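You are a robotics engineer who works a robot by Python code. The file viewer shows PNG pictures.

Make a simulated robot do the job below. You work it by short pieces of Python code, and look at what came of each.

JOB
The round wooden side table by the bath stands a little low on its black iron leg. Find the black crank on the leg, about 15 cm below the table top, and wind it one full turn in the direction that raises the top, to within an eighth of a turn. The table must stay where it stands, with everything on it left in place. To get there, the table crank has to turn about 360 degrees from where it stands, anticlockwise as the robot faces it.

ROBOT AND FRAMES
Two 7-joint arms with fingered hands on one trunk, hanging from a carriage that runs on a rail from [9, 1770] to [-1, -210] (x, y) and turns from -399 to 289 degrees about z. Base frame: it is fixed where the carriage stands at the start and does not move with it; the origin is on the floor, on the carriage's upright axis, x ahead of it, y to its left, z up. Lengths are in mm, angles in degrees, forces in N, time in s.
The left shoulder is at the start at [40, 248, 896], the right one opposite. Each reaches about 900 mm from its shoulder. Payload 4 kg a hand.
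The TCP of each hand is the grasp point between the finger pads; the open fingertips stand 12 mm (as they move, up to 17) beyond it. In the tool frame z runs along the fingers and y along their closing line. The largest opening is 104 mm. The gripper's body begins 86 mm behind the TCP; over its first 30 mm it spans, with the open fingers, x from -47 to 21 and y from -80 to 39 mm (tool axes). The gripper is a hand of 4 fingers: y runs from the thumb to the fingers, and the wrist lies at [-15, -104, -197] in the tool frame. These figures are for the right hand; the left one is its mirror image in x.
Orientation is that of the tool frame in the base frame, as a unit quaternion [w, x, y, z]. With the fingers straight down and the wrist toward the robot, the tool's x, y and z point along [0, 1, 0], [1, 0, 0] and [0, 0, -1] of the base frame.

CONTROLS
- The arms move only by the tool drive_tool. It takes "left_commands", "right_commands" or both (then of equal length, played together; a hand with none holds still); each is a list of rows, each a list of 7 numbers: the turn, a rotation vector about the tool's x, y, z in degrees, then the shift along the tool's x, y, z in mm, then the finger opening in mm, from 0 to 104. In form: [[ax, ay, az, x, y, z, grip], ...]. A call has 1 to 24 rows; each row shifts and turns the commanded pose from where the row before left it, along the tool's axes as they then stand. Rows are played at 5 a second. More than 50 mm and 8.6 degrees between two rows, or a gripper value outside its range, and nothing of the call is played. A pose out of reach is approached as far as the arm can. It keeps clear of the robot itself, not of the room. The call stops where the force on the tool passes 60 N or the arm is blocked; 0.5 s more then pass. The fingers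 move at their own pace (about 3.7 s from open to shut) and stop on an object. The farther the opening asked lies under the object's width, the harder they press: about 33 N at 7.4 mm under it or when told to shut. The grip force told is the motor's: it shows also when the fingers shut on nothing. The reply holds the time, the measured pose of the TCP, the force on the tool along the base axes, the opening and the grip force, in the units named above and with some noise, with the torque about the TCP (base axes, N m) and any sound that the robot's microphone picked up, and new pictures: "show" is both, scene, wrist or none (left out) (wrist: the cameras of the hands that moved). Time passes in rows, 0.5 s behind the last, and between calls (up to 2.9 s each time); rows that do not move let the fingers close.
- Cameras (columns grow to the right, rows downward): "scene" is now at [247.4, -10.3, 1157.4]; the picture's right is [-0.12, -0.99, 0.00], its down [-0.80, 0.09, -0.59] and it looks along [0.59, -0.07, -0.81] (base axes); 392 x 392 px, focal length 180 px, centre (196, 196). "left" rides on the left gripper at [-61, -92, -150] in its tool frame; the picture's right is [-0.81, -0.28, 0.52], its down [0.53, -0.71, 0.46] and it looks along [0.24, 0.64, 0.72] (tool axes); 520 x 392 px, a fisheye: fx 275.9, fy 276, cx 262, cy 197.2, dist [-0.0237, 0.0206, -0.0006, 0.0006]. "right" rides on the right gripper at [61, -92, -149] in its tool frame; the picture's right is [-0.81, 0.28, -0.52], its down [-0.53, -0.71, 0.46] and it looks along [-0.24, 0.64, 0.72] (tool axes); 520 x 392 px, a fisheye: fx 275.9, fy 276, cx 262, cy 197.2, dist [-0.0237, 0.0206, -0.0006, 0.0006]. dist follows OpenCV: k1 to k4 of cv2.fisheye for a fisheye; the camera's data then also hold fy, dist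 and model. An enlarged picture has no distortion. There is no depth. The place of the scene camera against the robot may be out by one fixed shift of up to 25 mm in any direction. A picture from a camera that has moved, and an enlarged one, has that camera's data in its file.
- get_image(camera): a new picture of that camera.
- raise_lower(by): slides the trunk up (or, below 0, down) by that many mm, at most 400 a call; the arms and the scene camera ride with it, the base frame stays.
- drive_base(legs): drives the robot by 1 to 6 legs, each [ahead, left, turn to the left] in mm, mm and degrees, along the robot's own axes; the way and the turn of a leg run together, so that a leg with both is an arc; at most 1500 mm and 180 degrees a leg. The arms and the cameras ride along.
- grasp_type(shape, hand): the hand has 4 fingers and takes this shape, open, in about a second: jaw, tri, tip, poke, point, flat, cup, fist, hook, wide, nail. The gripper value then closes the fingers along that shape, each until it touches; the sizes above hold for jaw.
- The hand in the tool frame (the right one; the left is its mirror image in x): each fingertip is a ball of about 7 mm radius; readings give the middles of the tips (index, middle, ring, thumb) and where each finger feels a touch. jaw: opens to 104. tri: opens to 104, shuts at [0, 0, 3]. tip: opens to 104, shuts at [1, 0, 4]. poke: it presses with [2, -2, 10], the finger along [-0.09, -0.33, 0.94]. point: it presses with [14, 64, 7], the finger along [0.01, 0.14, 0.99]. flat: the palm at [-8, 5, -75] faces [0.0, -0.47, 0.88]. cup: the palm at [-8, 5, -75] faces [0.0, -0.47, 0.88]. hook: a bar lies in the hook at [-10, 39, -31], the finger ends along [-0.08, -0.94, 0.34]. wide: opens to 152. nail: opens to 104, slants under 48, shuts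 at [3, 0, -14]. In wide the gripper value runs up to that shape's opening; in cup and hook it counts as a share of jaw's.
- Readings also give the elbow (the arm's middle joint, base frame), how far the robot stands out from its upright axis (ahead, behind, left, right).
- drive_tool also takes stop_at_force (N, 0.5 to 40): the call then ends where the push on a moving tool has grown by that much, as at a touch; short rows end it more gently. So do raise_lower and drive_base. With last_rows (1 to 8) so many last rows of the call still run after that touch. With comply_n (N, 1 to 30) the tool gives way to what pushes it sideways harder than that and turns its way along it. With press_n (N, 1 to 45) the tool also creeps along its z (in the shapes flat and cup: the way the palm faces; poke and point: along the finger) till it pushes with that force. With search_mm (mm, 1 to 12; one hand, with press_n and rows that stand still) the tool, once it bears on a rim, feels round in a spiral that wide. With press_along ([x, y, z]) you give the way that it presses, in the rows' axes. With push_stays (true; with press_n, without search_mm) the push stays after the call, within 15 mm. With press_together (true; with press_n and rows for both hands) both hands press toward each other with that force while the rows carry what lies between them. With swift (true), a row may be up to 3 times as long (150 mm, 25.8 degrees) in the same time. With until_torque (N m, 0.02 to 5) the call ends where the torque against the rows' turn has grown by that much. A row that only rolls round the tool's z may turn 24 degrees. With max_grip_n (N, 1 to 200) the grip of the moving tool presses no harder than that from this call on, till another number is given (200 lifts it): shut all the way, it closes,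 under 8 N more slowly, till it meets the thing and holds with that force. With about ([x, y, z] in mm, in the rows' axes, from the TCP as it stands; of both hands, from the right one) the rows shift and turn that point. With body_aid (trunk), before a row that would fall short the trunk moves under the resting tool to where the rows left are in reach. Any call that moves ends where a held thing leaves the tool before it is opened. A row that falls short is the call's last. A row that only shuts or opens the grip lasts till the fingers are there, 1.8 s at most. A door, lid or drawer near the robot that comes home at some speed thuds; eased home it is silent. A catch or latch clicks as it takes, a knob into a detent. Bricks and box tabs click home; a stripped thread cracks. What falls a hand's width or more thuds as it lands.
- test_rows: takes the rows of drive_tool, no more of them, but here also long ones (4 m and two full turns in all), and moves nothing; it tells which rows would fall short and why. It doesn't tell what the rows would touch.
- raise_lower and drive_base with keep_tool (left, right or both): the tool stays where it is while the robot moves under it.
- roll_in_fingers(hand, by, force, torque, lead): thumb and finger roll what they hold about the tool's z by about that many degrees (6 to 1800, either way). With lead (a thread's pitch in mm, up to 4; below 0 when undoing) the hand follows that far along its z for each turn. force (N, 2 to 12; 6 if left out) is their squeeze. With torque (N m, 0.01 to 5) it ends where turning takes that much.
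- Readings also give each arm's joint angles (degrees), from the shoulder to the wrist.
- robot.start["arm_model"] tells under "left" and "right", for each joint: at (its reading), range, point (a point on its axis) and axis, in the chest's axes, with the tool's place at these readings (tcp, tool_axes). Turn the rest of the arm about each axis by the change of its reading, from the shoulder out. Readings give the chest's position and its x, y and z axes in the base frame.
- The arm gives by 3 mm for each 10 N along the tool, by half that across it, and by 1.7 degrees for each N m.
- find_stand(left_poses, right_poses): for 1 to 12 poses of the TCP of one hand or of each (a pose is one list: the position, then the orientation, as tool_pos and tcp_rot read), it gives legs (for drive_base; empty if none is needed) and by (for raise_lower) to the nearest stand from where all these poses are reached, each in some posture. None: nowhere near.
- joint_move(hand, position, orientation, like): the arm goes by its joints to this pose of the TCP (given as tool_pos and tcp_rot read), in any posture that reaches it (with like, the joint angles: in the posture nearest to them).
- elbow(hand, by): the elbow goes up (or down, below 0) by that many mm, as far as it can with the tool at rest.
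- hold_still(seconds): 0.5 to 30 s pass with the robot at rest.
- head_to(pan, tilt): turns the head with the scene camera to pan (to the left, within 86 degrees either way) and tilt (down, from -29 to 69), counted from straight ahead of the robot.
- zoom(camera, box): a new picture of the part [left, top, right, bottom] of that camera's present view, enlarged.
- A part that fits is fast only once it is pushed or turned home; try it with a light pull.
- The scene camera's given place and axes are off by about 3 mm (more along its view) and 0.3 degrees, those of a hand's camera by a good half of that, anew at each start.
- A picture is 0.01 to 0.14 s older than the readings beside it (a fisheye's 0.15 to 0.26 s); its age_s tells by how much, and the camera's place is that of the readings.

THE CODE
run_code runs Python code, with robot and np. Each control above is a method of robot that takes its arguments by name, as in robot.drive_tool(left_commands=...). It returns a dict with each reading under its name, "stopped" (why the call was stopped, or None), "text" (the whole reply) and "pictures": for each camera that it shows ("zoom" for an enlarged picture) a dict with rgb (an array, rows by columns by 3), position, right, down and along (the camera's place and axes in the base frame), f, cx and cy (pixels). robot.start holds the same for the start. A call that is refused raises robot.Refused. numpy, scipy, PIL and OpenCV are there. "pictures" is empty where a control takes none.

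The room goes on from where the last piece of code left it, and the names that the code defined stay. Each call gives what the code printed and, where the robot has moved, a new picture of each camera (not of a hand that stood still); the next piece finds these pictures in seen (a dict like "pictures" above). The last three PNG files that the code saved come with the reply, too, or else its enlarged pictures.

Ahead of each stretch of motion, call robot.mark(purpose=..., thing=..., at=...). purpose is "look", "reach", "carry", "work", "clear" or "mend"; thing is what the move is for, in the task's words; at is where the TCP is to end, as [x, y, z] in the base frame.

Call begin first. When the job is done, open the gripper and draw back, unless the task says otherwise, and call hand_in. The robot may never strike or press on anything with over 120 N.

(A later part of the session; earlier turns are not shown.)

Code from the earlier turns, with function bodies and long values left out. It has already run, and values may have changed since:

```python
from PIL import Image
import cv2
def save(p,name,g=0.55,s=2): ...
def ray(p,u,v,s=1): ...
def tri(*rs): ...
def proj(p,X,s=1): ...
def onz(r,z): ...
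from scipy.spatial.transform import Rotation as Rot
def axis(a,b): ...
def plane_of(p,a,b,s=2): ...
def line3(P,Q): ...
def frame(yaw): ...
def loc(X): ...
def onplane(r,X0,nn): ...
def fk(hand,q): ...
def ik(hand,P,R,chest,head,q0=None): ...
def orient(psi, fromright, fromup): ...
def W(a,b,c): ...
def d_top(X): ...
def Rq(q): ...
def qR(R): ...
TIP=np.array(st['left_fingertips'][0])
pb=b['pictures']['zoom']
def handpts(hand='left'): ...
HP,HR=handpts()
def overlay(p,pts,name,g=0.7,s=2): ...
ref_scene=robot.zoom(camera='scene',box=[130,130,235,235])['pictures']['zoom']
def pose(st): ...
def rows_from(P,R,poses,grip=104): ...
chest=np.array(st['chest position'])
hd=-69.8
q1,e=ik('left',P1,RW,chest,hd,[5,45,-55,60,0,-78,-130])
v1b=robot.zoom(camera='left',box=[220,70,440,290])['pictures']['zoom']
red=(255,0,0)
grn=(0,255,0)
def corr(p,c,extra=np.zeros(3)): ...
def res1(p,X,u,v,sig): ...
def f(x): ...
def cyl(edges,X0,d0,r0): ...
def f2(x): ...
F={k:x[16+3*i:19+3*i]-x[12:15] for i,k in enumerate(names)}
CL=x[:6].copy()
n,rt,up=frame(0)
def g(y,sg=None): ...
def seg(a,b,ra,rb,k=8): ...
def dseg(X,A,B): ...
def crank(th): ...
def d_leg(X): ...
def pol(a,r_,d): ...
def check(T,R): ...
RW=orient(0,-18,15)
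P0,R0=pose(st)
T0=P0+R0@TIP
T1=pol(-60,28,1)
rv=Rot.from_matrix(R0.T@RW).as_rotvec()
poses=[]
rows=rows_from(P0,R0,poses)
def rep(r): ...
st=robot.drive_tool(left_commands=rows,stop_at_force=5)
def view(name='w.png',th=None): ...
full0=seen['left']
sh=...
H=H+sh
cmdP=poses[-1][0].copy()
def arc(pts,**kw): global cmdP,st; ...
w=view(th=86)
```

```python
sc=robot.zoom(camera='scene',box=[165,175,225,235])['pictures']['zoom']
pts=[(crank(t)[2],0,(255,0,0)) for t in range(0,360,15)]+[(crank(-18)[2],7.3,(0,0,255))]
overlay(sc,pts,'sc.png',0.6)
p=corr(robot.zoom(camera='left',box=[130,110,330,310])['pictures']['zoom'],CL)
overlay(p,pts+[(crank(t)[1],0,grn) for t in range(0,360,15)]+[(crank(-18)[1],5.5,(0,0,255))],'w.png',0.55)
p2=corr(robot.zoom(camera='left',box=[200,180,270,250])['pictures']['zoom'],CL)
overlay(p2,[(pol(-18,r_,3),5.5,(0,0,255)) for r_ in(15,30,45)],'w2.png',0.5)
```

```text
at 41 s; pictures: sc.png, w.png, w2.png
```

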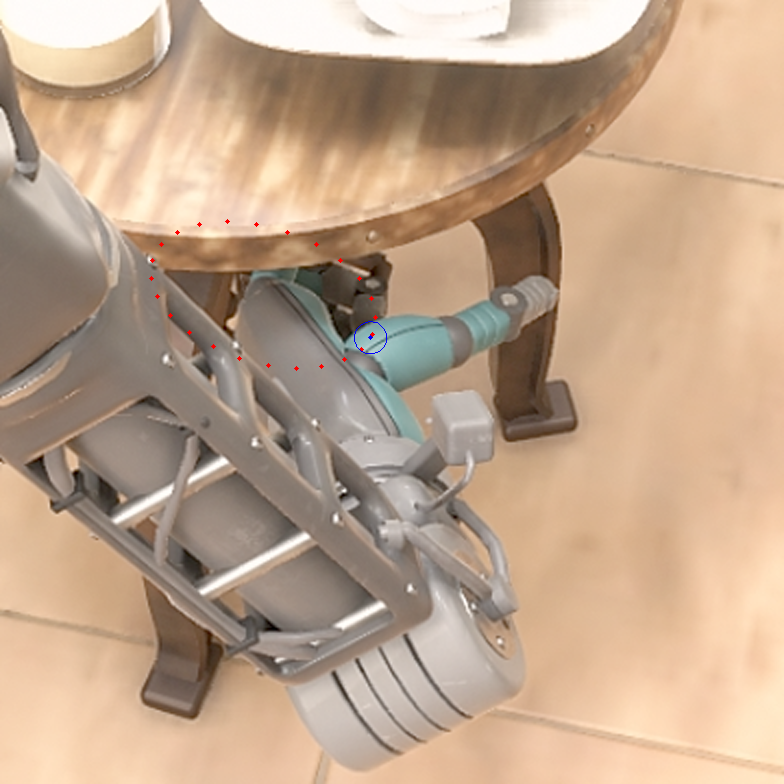

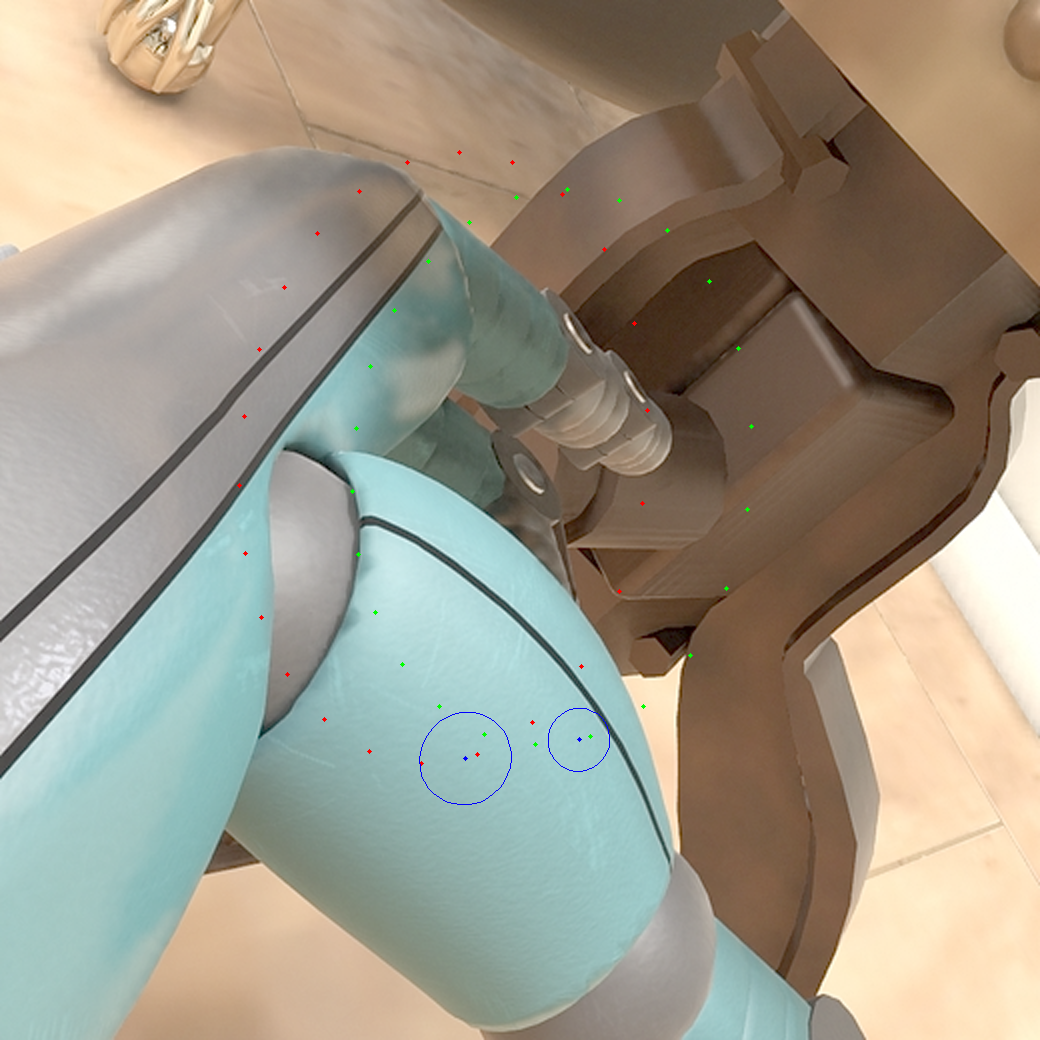

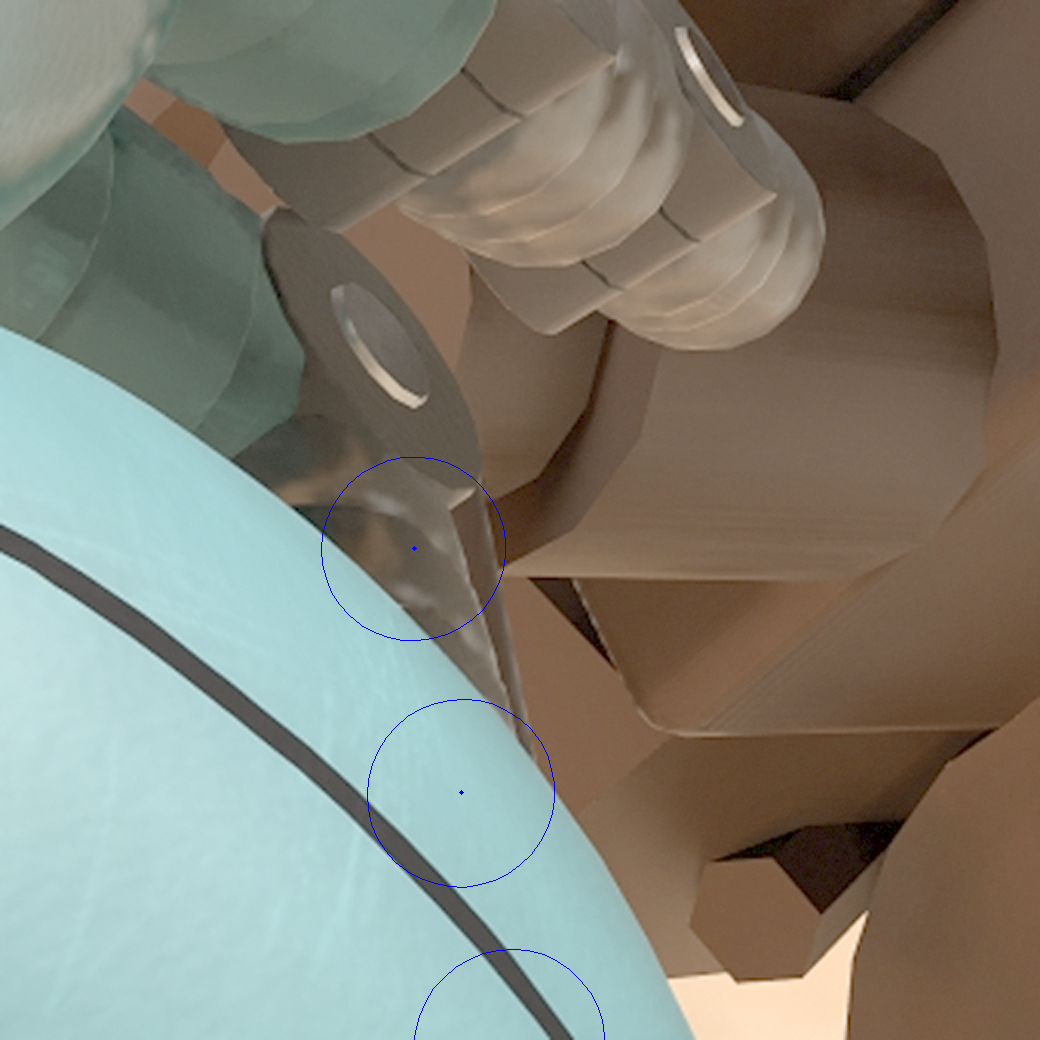

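```python
def warp(src,dst,s=2):
    k=dst['f']/src['f'];M=np.array([[k*s,0,(dst['cx']-k*src['cx']+.5)*s-.5],[0,k*s,(dst['cy']-k*src['cy']+.5)*s-.5]])
    return cv2.warpAffine(src['rgb'],M,(520*s,520*s),flags=cv2.INTER_CUBIC)
A_=warp(pb,p2);B_=warp(p2,p2);B_=(255*(B_/255.)**.5).astype(np.uint8)
Image.fromarray(cv2.resize(np.hstack([A_[350:900,300:700],B_[350:900,300:700]]),None,fx=1.6,fy=1.6)).save('cmp.png')
def dz_rivet(p,uv,X):
    o,d=ray(p,*uv,2);t=((X-o)[:2]@d[:2])/(d[:2]@d[:2]);return o+d*t-X
print(dz_rivet(w,(972,55),F['riv3']), dz_rivet(corr(v1b,CL),(937,35),F['riv3']))
def fray(p,u,v):
    K=np.array([[p['f'],0,p['cx']],[0,p['fy'],p['cy']],[0,0,1]]);xy=cv2.fisheye.undistortPoints(np.array([[[u,v]]],float),K,np.array(p['dist']))[0,0]
    d=p['along']+xy[0]*p['right']+xy[1]*p['down'];return p['position'],d/np.linalg.norm(d)
o,d=fray(corr(full0,CL),443,17.5);X=F['riv3'];print(o+d*((X-o)[:2]@d[:2])/(d[:2]@d[:2])-X)
print(st['text'])
```

```text
[ 0.21 -0.36  0.45] [ 0.01 -0.02  1.2 ]
[-0.3   0.52 -0.59]
clock: 37.7
left_tool_pos: [765.7, -203.1, 342.8]
left_tcp_rot: [0.602, 0.105, 0.784, -0.108]
left_contact_force: [0.5, 0.4, -0.1]
left_moment: [0.0, -0.01, 0.02]
left_width: 97.9
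left_finger_force: 0.0
left_shape: tip
left_fingertips: [[-1.1, 58.4, 2.2], [9.1, -4.1, -47.3], [24.3, -6.9, -55.6], [-0.6, -59.4, 1.6]]
left_joint angles: [1.9, 56.4, -59.7, 65.2, -9.8, -83.5, -126.3]
left_elbow: [495.2, -85.8, 695.2]
right_tool_pos: [-122.6, -696.8, 463.8]
right_tcp_rot: [0.0, 0.984, 0.176, 0.0]
right_contact_force: [0.3, 0.4, 0.1]
right_moment: [-0.01, 0.01, 0.0]
right_width: 104.0
right_finger_force: 0.0
right_shape: jaw
right_fingertips: [[6.3, 58.5, 2.3], [-11.3, 59.2, 3.4], [-27.3, 59.3, -0.1], [0.5, -58.6, 2.2]]
right_joint angles: [-14.0, 48.0, -14.8, 125.5, 16.6, -62.3, 40.2]
right_elbow: [-449.9, -386.9, 673.1]
left joints allow a turn about the tool's z of: [70.0, -100.0]
trunk travel left (down, up): [-18.0, 745.0]
robot x, y, heading: [0.1, -206.7, -69.8]
stands out: [496.0, 94.0, 769.0, 567.0]
chest position: [-0.4, -204.6, 895.6]
chest axes: [[0.3463, -0.9381, 0.0001], [0.9381, 0.3463, 0.0002], [-0.0003, 0.0, 1.0]]
head pan, tilt: [82.1, 52.1]
at 41 s; pictures: cmp.png
```

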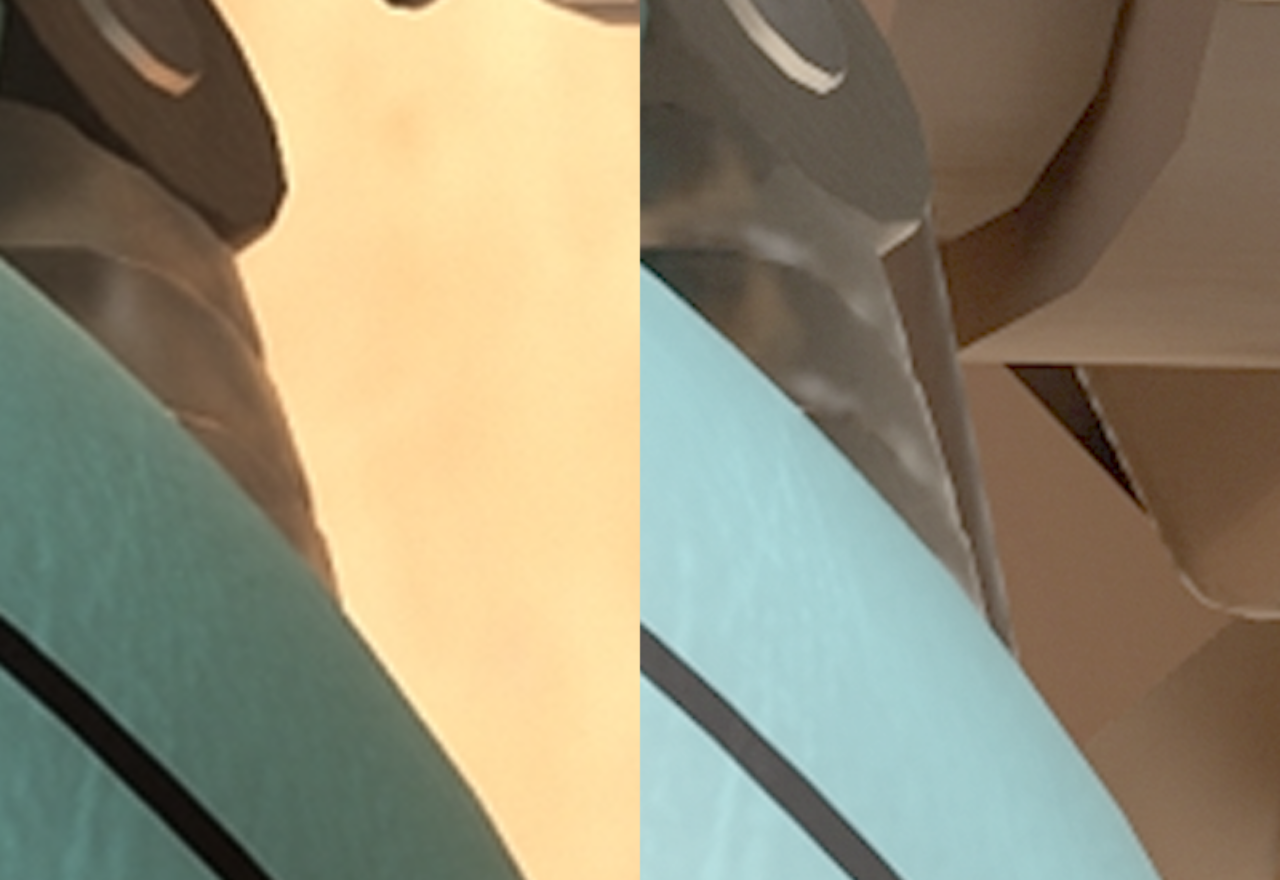

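```python
RG=orient(0,-10,14)
P0,R0=cmdP.copy(),RW.copy();P1=W(58,22,-26)
def interp(P0,R0,P1,R1,N):
    rv=Rot.from_matrix(R0.T@R1).as_rotvec()
    return [(P0+(P1-P0)*t,R0@Rot.from_rotvec(rv*t).as_matrix()) for t in np.linspace(0,1,N+1)[1:]]
ps=interp(P0,R0,P1,RG,3)
for P,R in ps: print(loc(P+R@TIP),(d_top(P+HP@R.T)-HR).min())
robot.mark(purpose='mend',thing='table crank',at=[float(v) for v in P1])
st=robot.drive_tool(left_commands=rows_from(P0,R0,ps));cmdP,cmdR=P1,RG
st=robot.grasp_type(shape='tri',hand='left');RW=RG;rep(st)
w=view(th=-18)
```

```text
[10.01 23.1  -3.05] 41.21799374789857
[ 6.13 21.94 -8.14] 43.4786705995466
[  2.37  20.77 -13.26] 45.73231546620746
stopped None tip [  3.62  27.82 -11.3 ] ang 82.6 r 28.1 rot err [-0.28  0.23  0.25]
clock: 42.7
left_tool_pos: [756.7, -193.7, 337.7]
left_tcp_rot: [0.613, 0.057, 0.786, -0.061]
left_contact_force: [-1.6, -1.6, 1.1]
left_moment: [0.01, 0.03, 0.03]
left_width: 95.4
left_finger_force: 0.1
left_shape: tri
left_fingertips: [[-9.0, 57.0, 4.0], [9.0, 52.7, 4.3], [24.3, -6.9, -55.6], [-0.4, -58.9, 0.7]]
left_touch: [-, [12.8, 55.2, 13.1], -, -]
left_joint angles: [3.2, 53.0, -57.7, 61.9, -5.9, -87.8, -127.7]
left_elbow: [485.7, -99.9, 678.5]
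chest position: [-0.8, -204.6, 895.6]
at 43 s; pictures: scene, left, w.png
```

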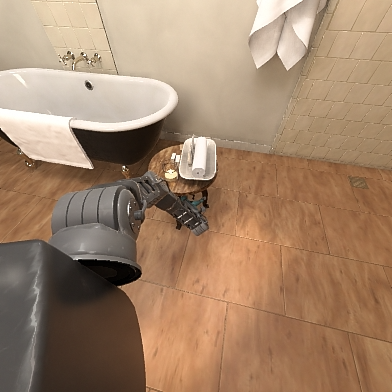

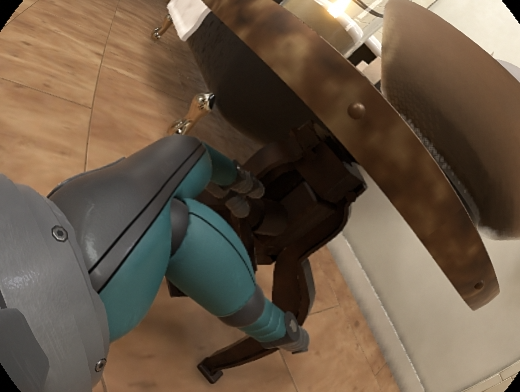

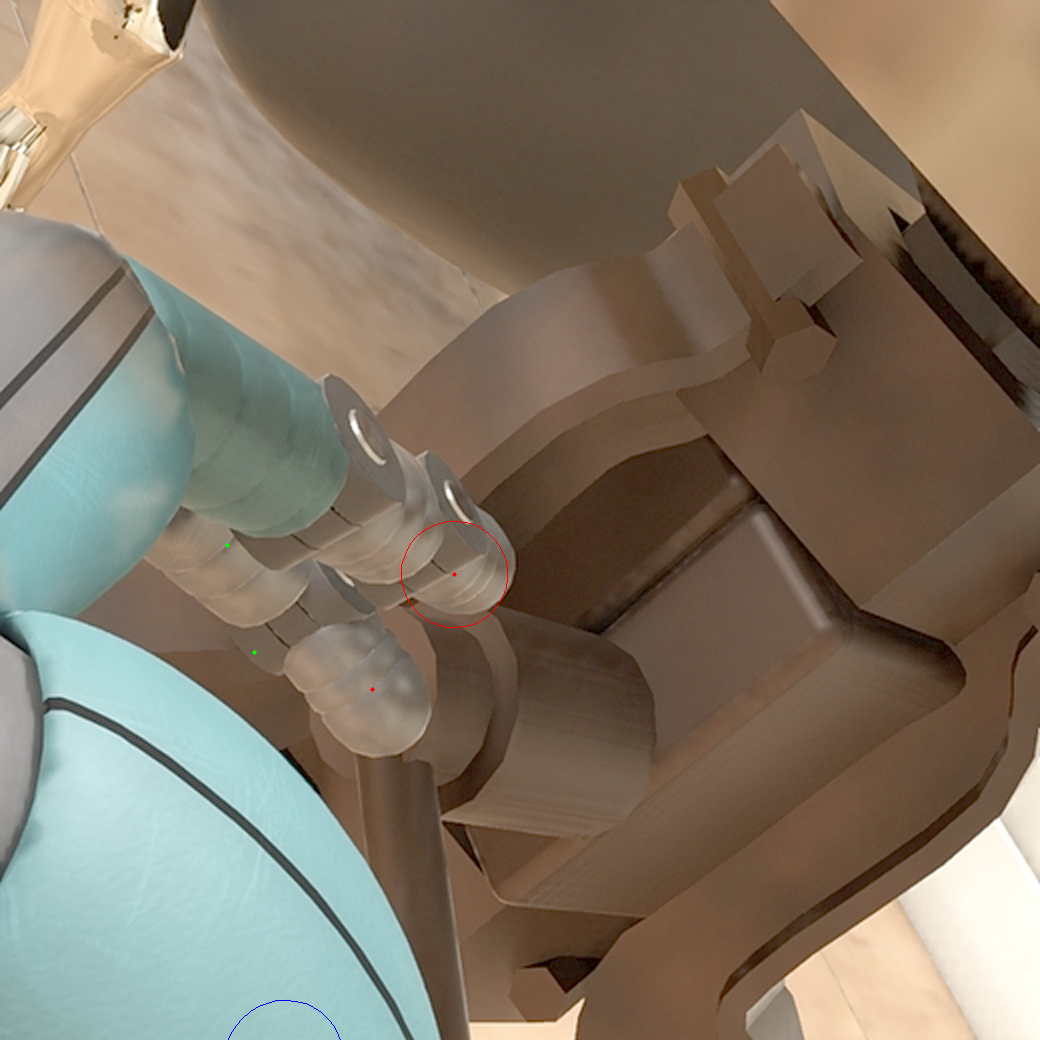

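```python
def touches(r):
    P,R=pose(r)
    print('tips',[loc(P+R@np.array(t)).round(1) for t in r['left_fingertips']])
    print('touch',r.get('left_touch'))
    for t in (r.get('left_touch') or []):
        if isinstance(t,(list,tuple,np.ndarray)): print('  at',loc(P+R@np.array(t)).round(1))
touches(st)
st=robot.hold_still(seconds=0.5);rep(st);touches(st)
```

```text
tips [array([  3.6,  27.8, -11.3]), array([  7.6,  10.4, -16.1]), array([ 56.3,  11.6, -86.9]), array([117.2,  23.3, -35.6])]
touch [None, [12.8, 55.2, 13.1], None, None]
  at [ 6.6  4.5 -8.2]
stopped None tip [  3.07  28.4  -12.7 ] ang 83.8 r 28.6 rot err [-0.15  0.38  0.48]
clock: 45.3
left_tool_pos: [755.5, -193.2, 338.2]
left_tcp_rot: [0.612, 0.056, 0.787, -0.059]
left_contact_force: [-2.3, -0.5, 1.5]
left_mean force: [-2.07, 0.6, 2.07]
left_moment: [0.14, 0.02, 0.13]
left_width: 96.9
left_finger_force: 0.1
left_shape: tri
left_fingertips: [[-9.0, 57.0, 4.0], [9.4, 56.9, 4.0], [24.3, -6.9, -55.6], [0.4, -59.5, 2.2]]
left_touch: [-, [13.2, 58.4, 12.1], -, -]
left_joint angles: [3.3, 52.9, -57.7, 62.0, -5.8, -88.2, -127.9]
left_elbow: [482.6, -101.1, 679.7]
chest position: [-1.4, -205.0, 895.6]
tips [array([  3.1,  28.4, -12.7]), array([  2.9,  10.6, -17.2]), array([ 56. ,  12.2, -88.1]), array([117.6,  22.6, -35.4])]
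touch [None, [13.2, 58.4, 12.1], None, None]
  at [  2.6   4.9 -10.2]
at 45 s; pictures: scene
```

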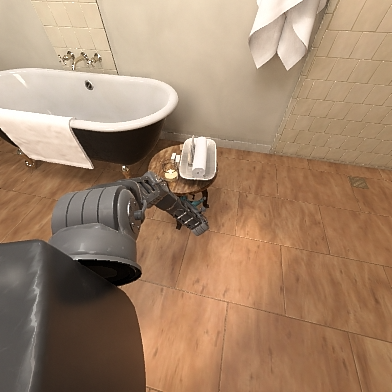

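```python
P,R=pose(st)
sc=robot.zoom(camera='scene',box=[170,180,220,230])['pictures']['zoom']
tp=[(P+R@np.array(t),7,red) for t in st['left_fingertips']]
overlay(sc,tp+[(F['riv3'],3.5,(0,0,255)),(F['ball'],7.3,(0,0,255)),(P+R@np.array([-61,-92,-150]),3,grn)],'sc.png',0.7,s=3)
overlay(ref_scene,[(F['riv3'],3.5,(0,0,255)),(F['ball'],7.3,(0,0,255))],'sc0.png',0.7,s=6)
im=Image.open('sc0.png').crop((950,1150,1850,1850));im.save('sc0.png')
print(sc['position'],ref_scene['position'],sc['along'],ref_scene['along'])
hz=corr(robot.zoom(camera='left',box=[170,150,390,370])['pictures']['zoom'],CL)
overlay(hz,tp+[(H,0,grn),(F['ball'],7.3,(0,0,255)),(P+R@np.array(st['left_touch'][1]),1,(255,255,0))],'hz.png',0.6)
```

```text
[ 142.  -336.6 1160.6] [ 142.4 -336.1 1160.3] [ 0.6   0.13 -0.79] [ 0.6   0.13 -0.79]
at 49 s; pictures: sc.png, sc0.png, hz.png
```

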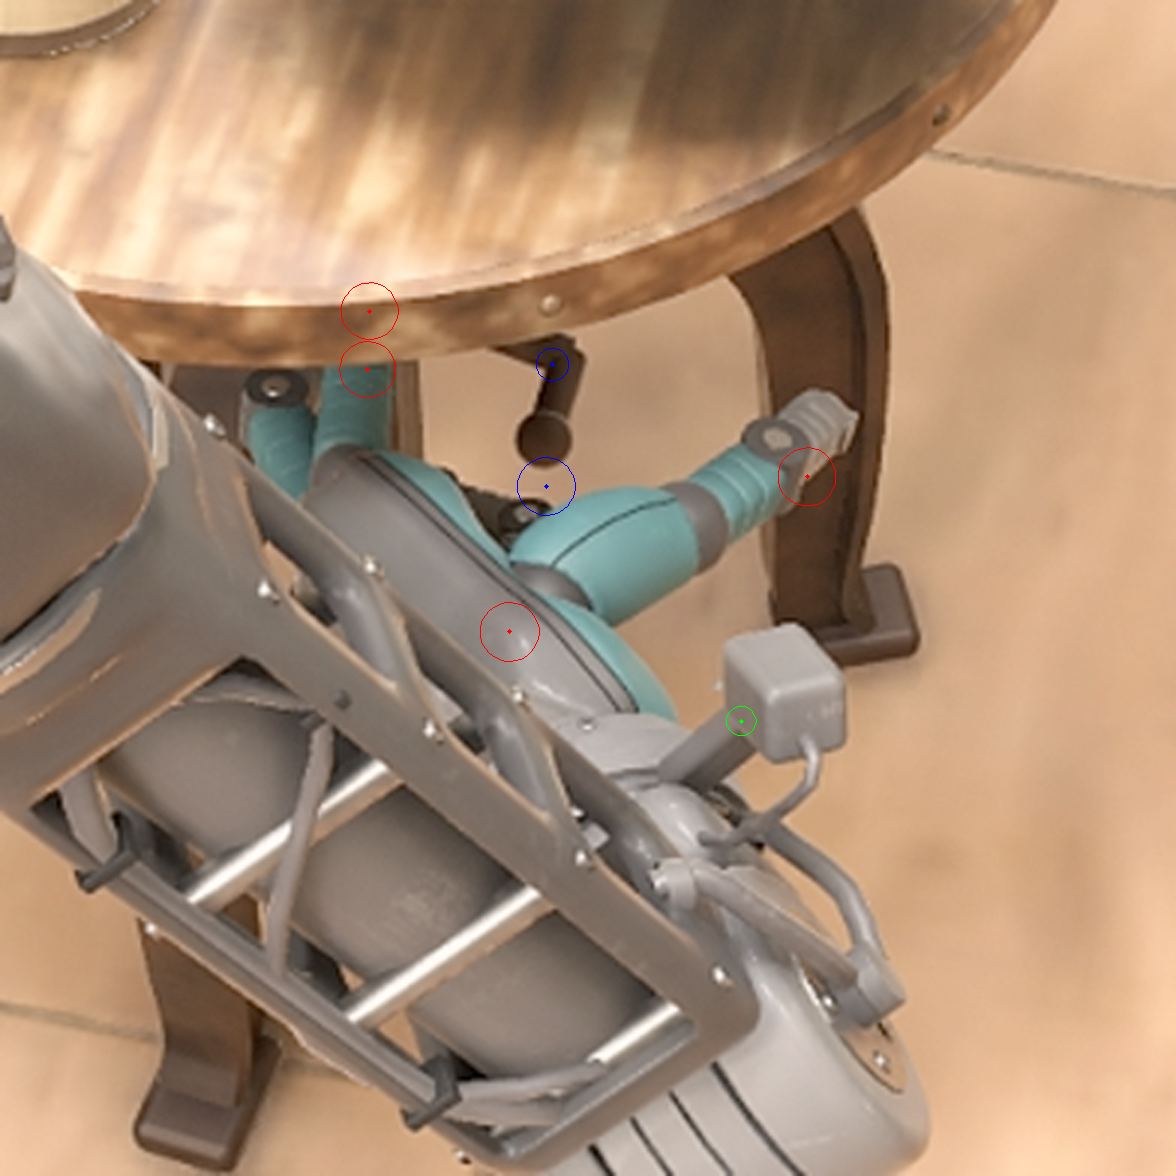

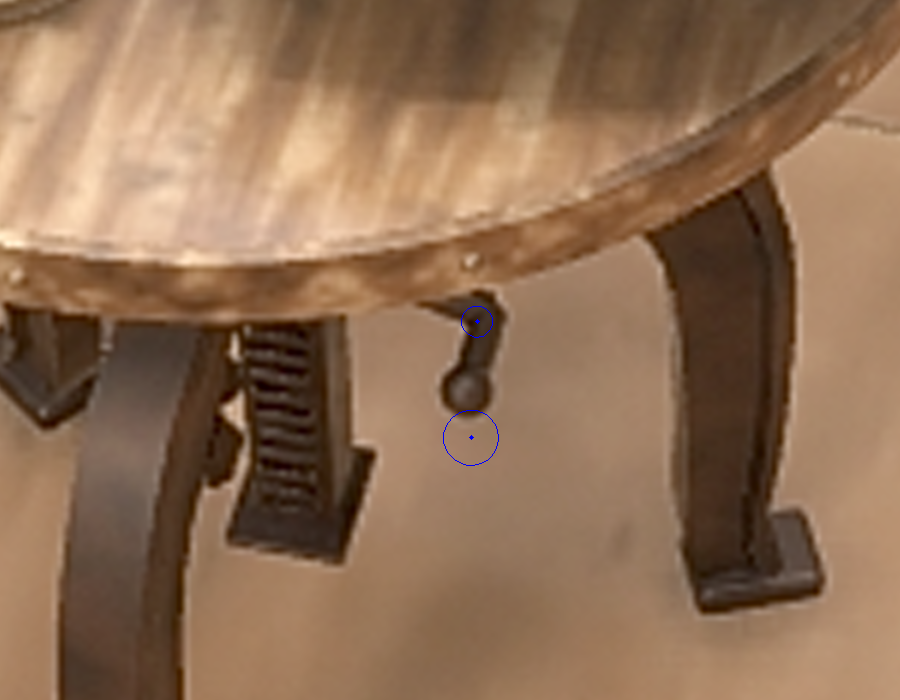

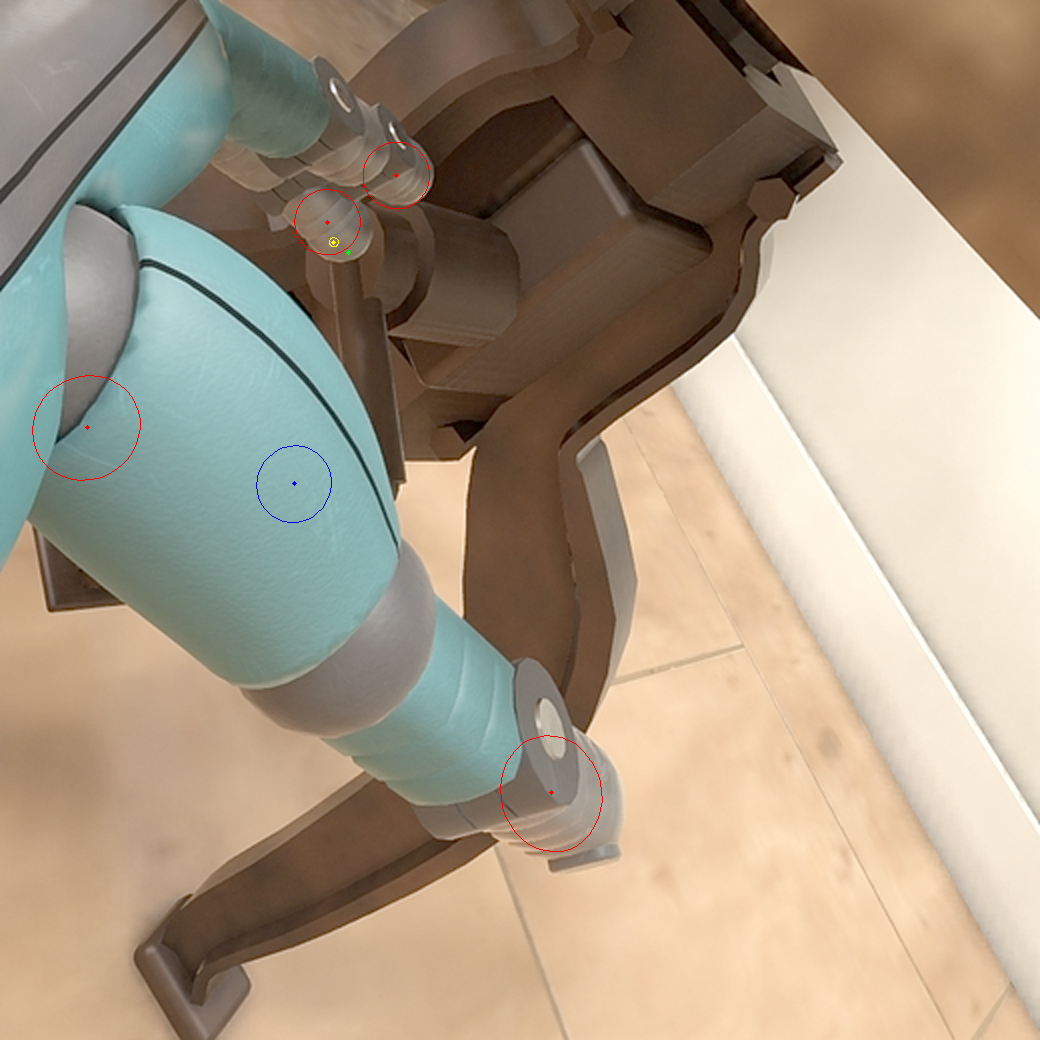

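```python
way=[(57,21,-33),(56,17,-38),(55,11,-40),(53,4,-41),(52,-3,-41),(51,-9,-40),(50,-13,-38),(49.9,-16.1,-34),(49.9,-16.1,-28),(49.9,-16.1,-22)]
ps=[(W(*p_),RG) for p_ in way]
rows=rows_from(cmdP,cmdR,ps,grip=32);print(robot.test_rows(left_commands=rows)['text'])
robot.mark(purpose='reach',thing='table crank',at=[float(v) for v in ps[-1][0]])
st=robot.drive_tool(left_commands=rows,stop_at_force=6);rep(st);touches(st)
cmdP,cmdR=ps[-1] if st['stopped'] is None else pose(st)
def view2(th=None):
    P,R=pose(st);tp=[(P+R@np.array(t),7,red) for t in st['left_fingertips']]
    ex=[(H,0,grn)]+([(crank(th)[2],7.3,(0,0,255)),(crank(th)[1],4.8,(0,0,255))] if th is not None else [])
    hz=corr(robot.zoom(camera='left',box=[170,140,370,340])['pictures']['zoom'],CL);overlay(hz,tp+ex,'hz.png',0.55)
    sc=robot.zoom(camera='scene',box=[170,180,220,230])['pictures']['zoom'];save(sc,'sc.png',0.6)
    return hz,sc
hz,sc=view2(-17.9)
```

```text
every row is in reach
left fingertips at the last pose, as now bent (base frame): [[776.0, -129.0, 307.0], [772.0, -125.0, 289.0], [701.0, -183.0, 290.0], [753.0, -244.0, 301.0]]
stopped None tip [ 28.76  -8.99 -13.37] ang -17.4 r 30.1 rot err [-0.37  0.23  0.18]
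clock: 54.4
left_tool_pos: [759.7, -185.1, 301.3]
left_tcp_rot: [0.613, 0.057, 0.786, -0.062]
left_contact_force: [0.0, -0.7, -0.1]
left_moment: [0.01, 0.0, 0.01]
left_width: 30.6
left_finger_force: 0.0
left_shape: tri
left_fingertips: [[-7.9, 22.9, 4.8], [9.4, 23.0, 3.4], [24.3, -6.9, -55.6], [-0.6, -23.5, 2.8]]
left_joint angles: [6.3, 44.9, -59.3, 46.8, -8.6, -80.8, -125.9]
left_elbow: [456.3, -125.1, 650.2]
left joints allow a turn about the tool's z of: [20.0, -200.0]
chest position: [-1.1, -204.9, 895.6]
tips [array([ 28.8,  -9. , -13.4]), array([ 28.2, -25.4, -18.9]), array([ 47.6, -24.8, -83.9]), array([ 74.1, -14.3, -24.7])]
touch None
at 54 s; pictures: scene, left, hz.png, sc.png
```

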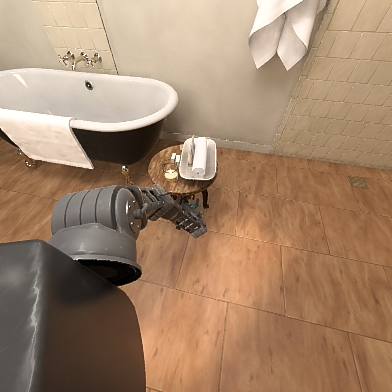

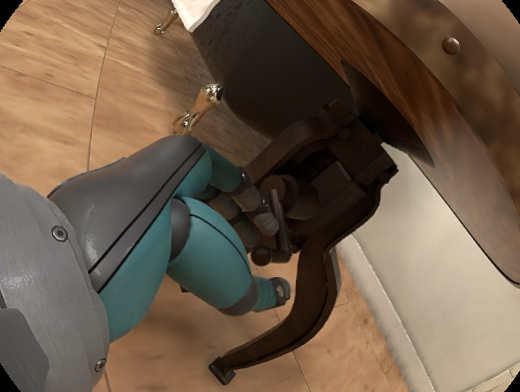

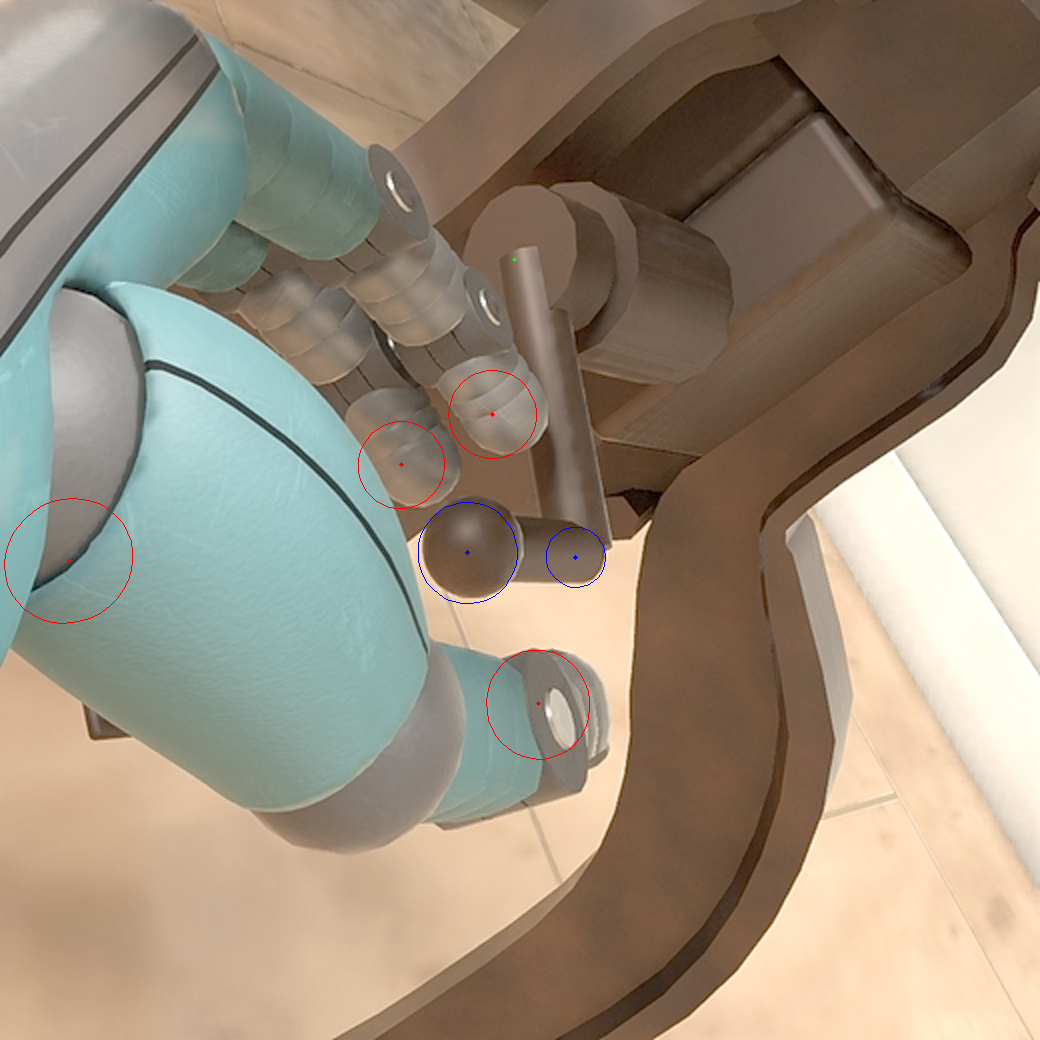

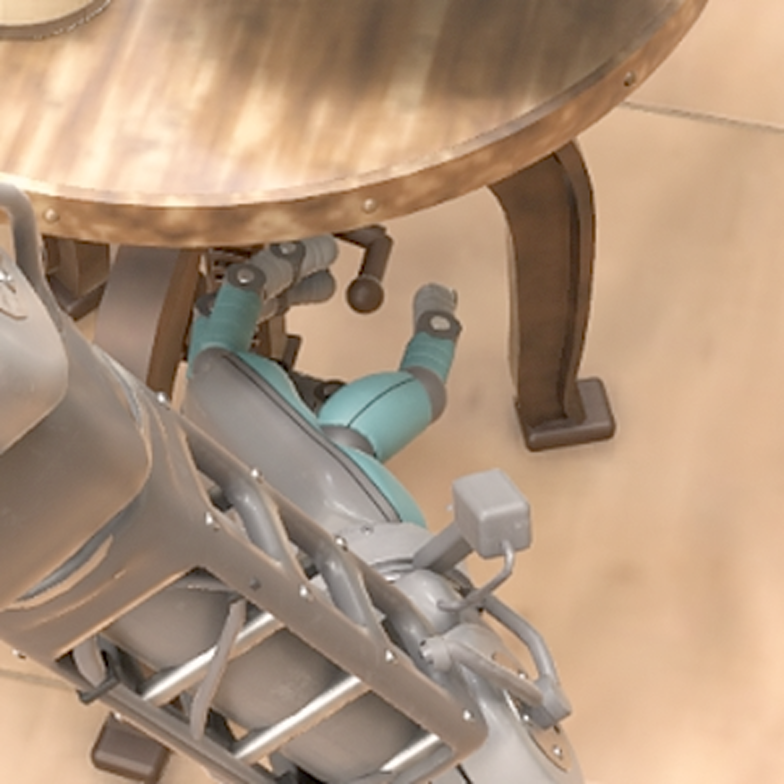

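```python
ps=[(W(49.7,-15.6,d_),RG) for d_ in(-21.5,-21,-20.5,-20,-19.5,-19.5,-19.5,-19.5,-19.5,-19.5)]
robot.mark(purpose='reach',thing='table crank',at=[float(v) for v in ps[-1][0]])
st=robot.drive_tool(left_commands=rows_from(cmdP,cmdR,ps,grip=0),max_grip_n=14);rep(st);touches(st)
cmdP,cmdR=ps[-1] if st['stopped'] is None else pose(st)
hz,sc=view2(-17.9)
```

```text
stopped None tip [ 46.77  -8.86 -13.14] ang -10.7 r 47.6 rot err [-0.36  0.07  0.34]
clock: 57.7
left_tool_pos: [764.2, -186.7, 301.0]
left_tcp_rot: [0.614, 0.056, 0.785, -0.061]
left_contact_force: [-0.8, -3.0, 1.4]
left_mean force: [-1.03, -2.36, 1.11]
left_moment: [0.05, -0.12, 0.08]
left_width: 3.0
left_finger_force: 14.2
left_shape: tri
left_fingertips: [[-7.5, 6.0, 3.4], [8.3, 11.1, 3.5], [24.8, -3.9, -65.9], [-1.2, -5.9, 3.0]]
left_touch: [[-3.6, 7.1, 8.4], [5.5, 8.5, 4.3], -, [0.7, -4.0, -0.5]]
left_joint angles: [6.6, 44.8, -59.2, 46.1, -8.6, -80.5, -126.1]
left_elbow: [457.3, -128.2, 652.1]
left joints allow a turn about the tool's z of: [20.0, -200.0]
chest position: [-2.2, -205.3, 894.4]
tips [array([ 46.8,  -8.9, -13.1]), array([ 41.5, -24.4, -16. ]), array([ 44.7, -23.4, -88.8]), array([ 58.4, -14.6, -17. ])]
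touch [[-3.6, 7.1, 8.4], [5.5, 8.5, 4.3], None, [0.7, -4.0, -0.5]]
  at [ 46.5 -13.9  -9.1]
  at [ 44.3 -21.8 -15. ]
  at [ 55.9 -15.6 -20.5]
at 58 s; pictures: scene, left, hz.png, sc.png
```

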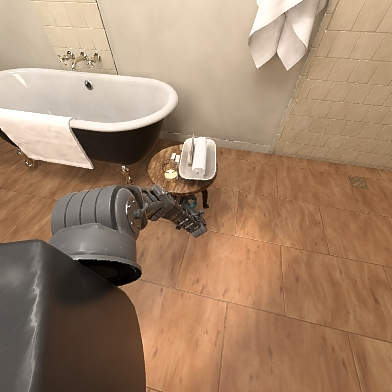

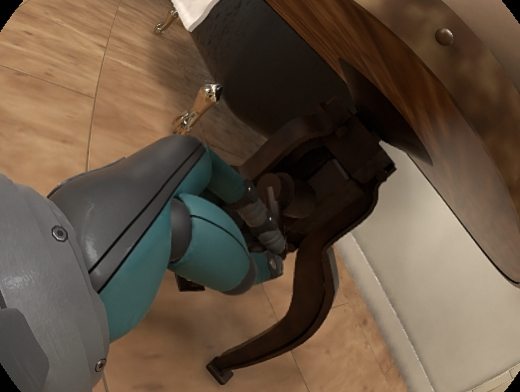

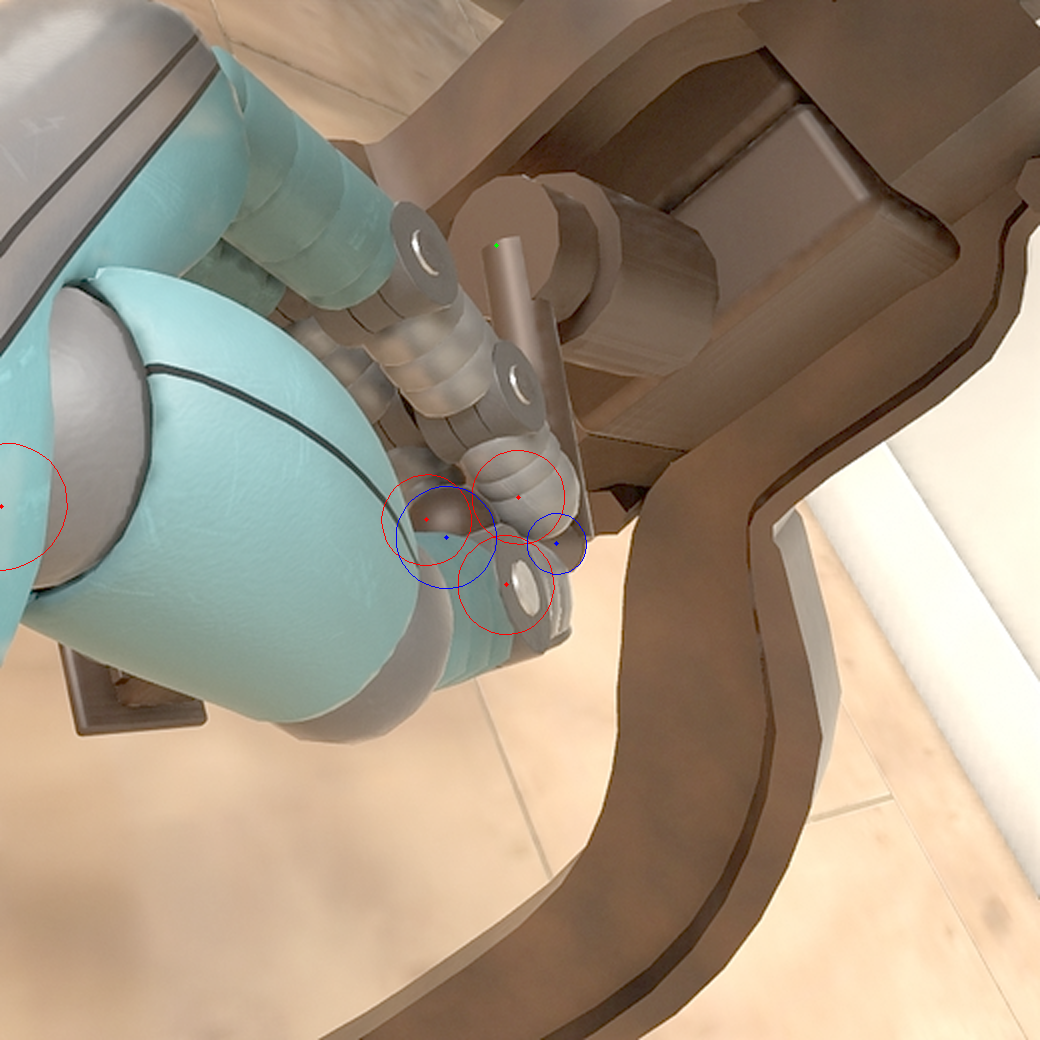

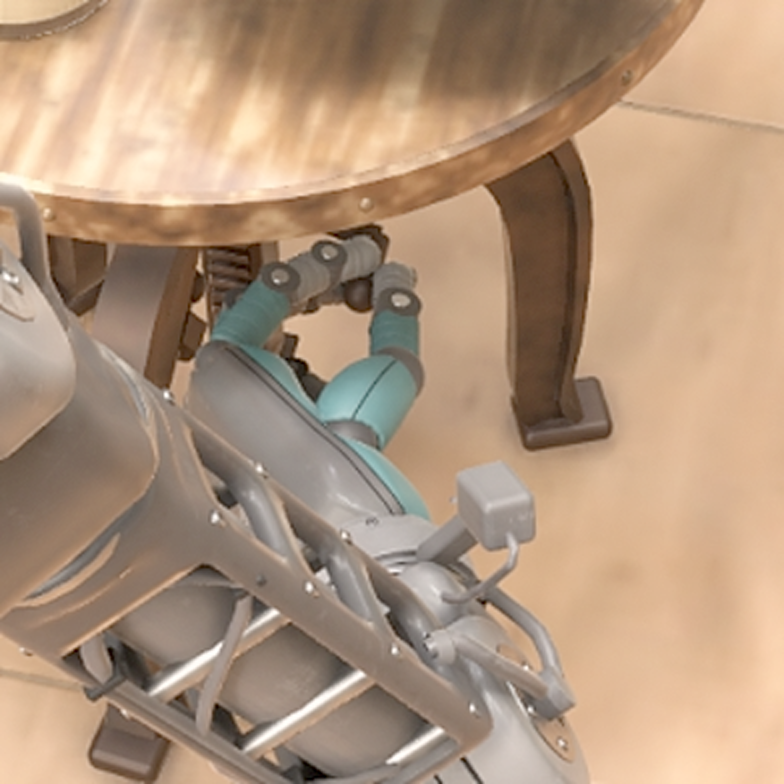

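```python
RC=52.2;DEP=-19.5
for a in (30,60,90,120,150,180,200):
    P=pol(a,RC,DEP);X=P+HP@RG.T;d_=d_top(X)-HR;q,e=ik('left',P,RG,chest,hd,q1)
    print(a,'top %.0f (%d)'%(d_.min(),d_.argmin()),q.round(),round(e,1))
def wind(angles,Rs=None,grip=0,**kw):
    global cmdP,cmdR,st
    ps=[(pol(a,RC,DEP),RG if Rs is None else Rs[i]) for i,a in enumerate(angles)]
    robot.mark(purpose='work',thing='table crank',at=[float(v) for v in ps[-1][0]])
    st=robot.drive_tool(left_commands=rows_from(cmdP,cmdR,ps,grip=grip),**kw);rep(st);touches(st)
    L=loc(pose(st)[0]);a=np.arctan2(L[1],L[0]);f_=np.array(st['left_contact_force']);fl=np.array([f_@rt,f_@up])
    print('TCP',L,'ang %.1f r %.1f'%(np.degrees(a),np.hypot(*L[:2])),'F tang %.1f rad %.1f ax %.1f'%(fl@[-np.sin(a),np.cos(a)],fl@[np.cos(a),np.sin(a)],f_@n))
    cmdP,cmdR=ps[-1] if st['stopped'] is None else pose(st)
wind([-10,-2,6,14,22,30],stop_at_force=20)
hz,sc=view2(30)
```

```text
30 top 40 (9) [   2.   54.  -57.   62.   -6.  -87. -127.] 0.0
60 top 20 (9) [  -2.   59.  -57.   69.   -4.  -89. -125.] 0.0
90 top 13 (9) [  -5.   63.  -57.   72.   -3.  -88. -123.] 0.0
120 top 20 (9) [  -7.   63.  -58.   71.   -3.  -86. -120.] 0.0
150 top 32 (14) [  -8.   60.  -58.   65.   -4.  -83. -118.] 0.0
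180 top 32 (14) [  -6.   54.  -59.   56.   -6.  -79. -117.] 0.0
200 top 40 (14) [  -4.   50.  -59.   49.   -8.  -77. -117.] 0.0
stopped None tip [ 44.95  30.63 -14.36] ang 34.3 r 54.4 rot err [-0.76  0.52  0.14]
clock: 60.0
left_tool_pos: [763.9, -184.3, 339.5]
left_tcp_rot: [0.611, 0.055, 0.787, -0.065]
left_contact_force: [3.3, -4.8, -4.8]
left_moment: [-0.1, 0.02, 0.01]
left_width: 2.3
left_finger_force: 13.9
left_shape: tri
left_fingertips: [[-8.3, 5.2, 2.3], [9.5, 9.7, 4.4], [24.8, -3.9, -65.9], [-3.9, -5.1, 3.2]]
left_touch: [-, [6.7, 7.0, 3.6], -, [-1.0, -2.3, -1.6]]
left_joint angles: [2.2, 54.2, -57.5, 62.1, -5.5, -86.4, -127.0]
left_elbow: [486.4, -92.4, 686.1]
left joints allow a turn about the tool's z of: [70.0, -250.0]
chest position: [-1.1, -207.2, 895.6]
tips [array([ 45. ,  30.6, -14.4]), array([ 40.7,  12.7, -16. ]), array([ 42.1,  15.6, -89.2]), array([ 55.2,  26.5, -16.3])]
touch [None, [6.7, 7.0, 3.6], None, [-1.0, -2.3, -1.6]]
  at [ 43.3  15.7 -16.5]
  at [ 51.6  24.8 -21.1]
TCP [ 49.63  23.34 -19.47] ang 25.2 r 54.8 F tang -6.4 rad 2.3 ax 3.3
at 60 s; pictures: scene, left, hz.png, sc.png
```

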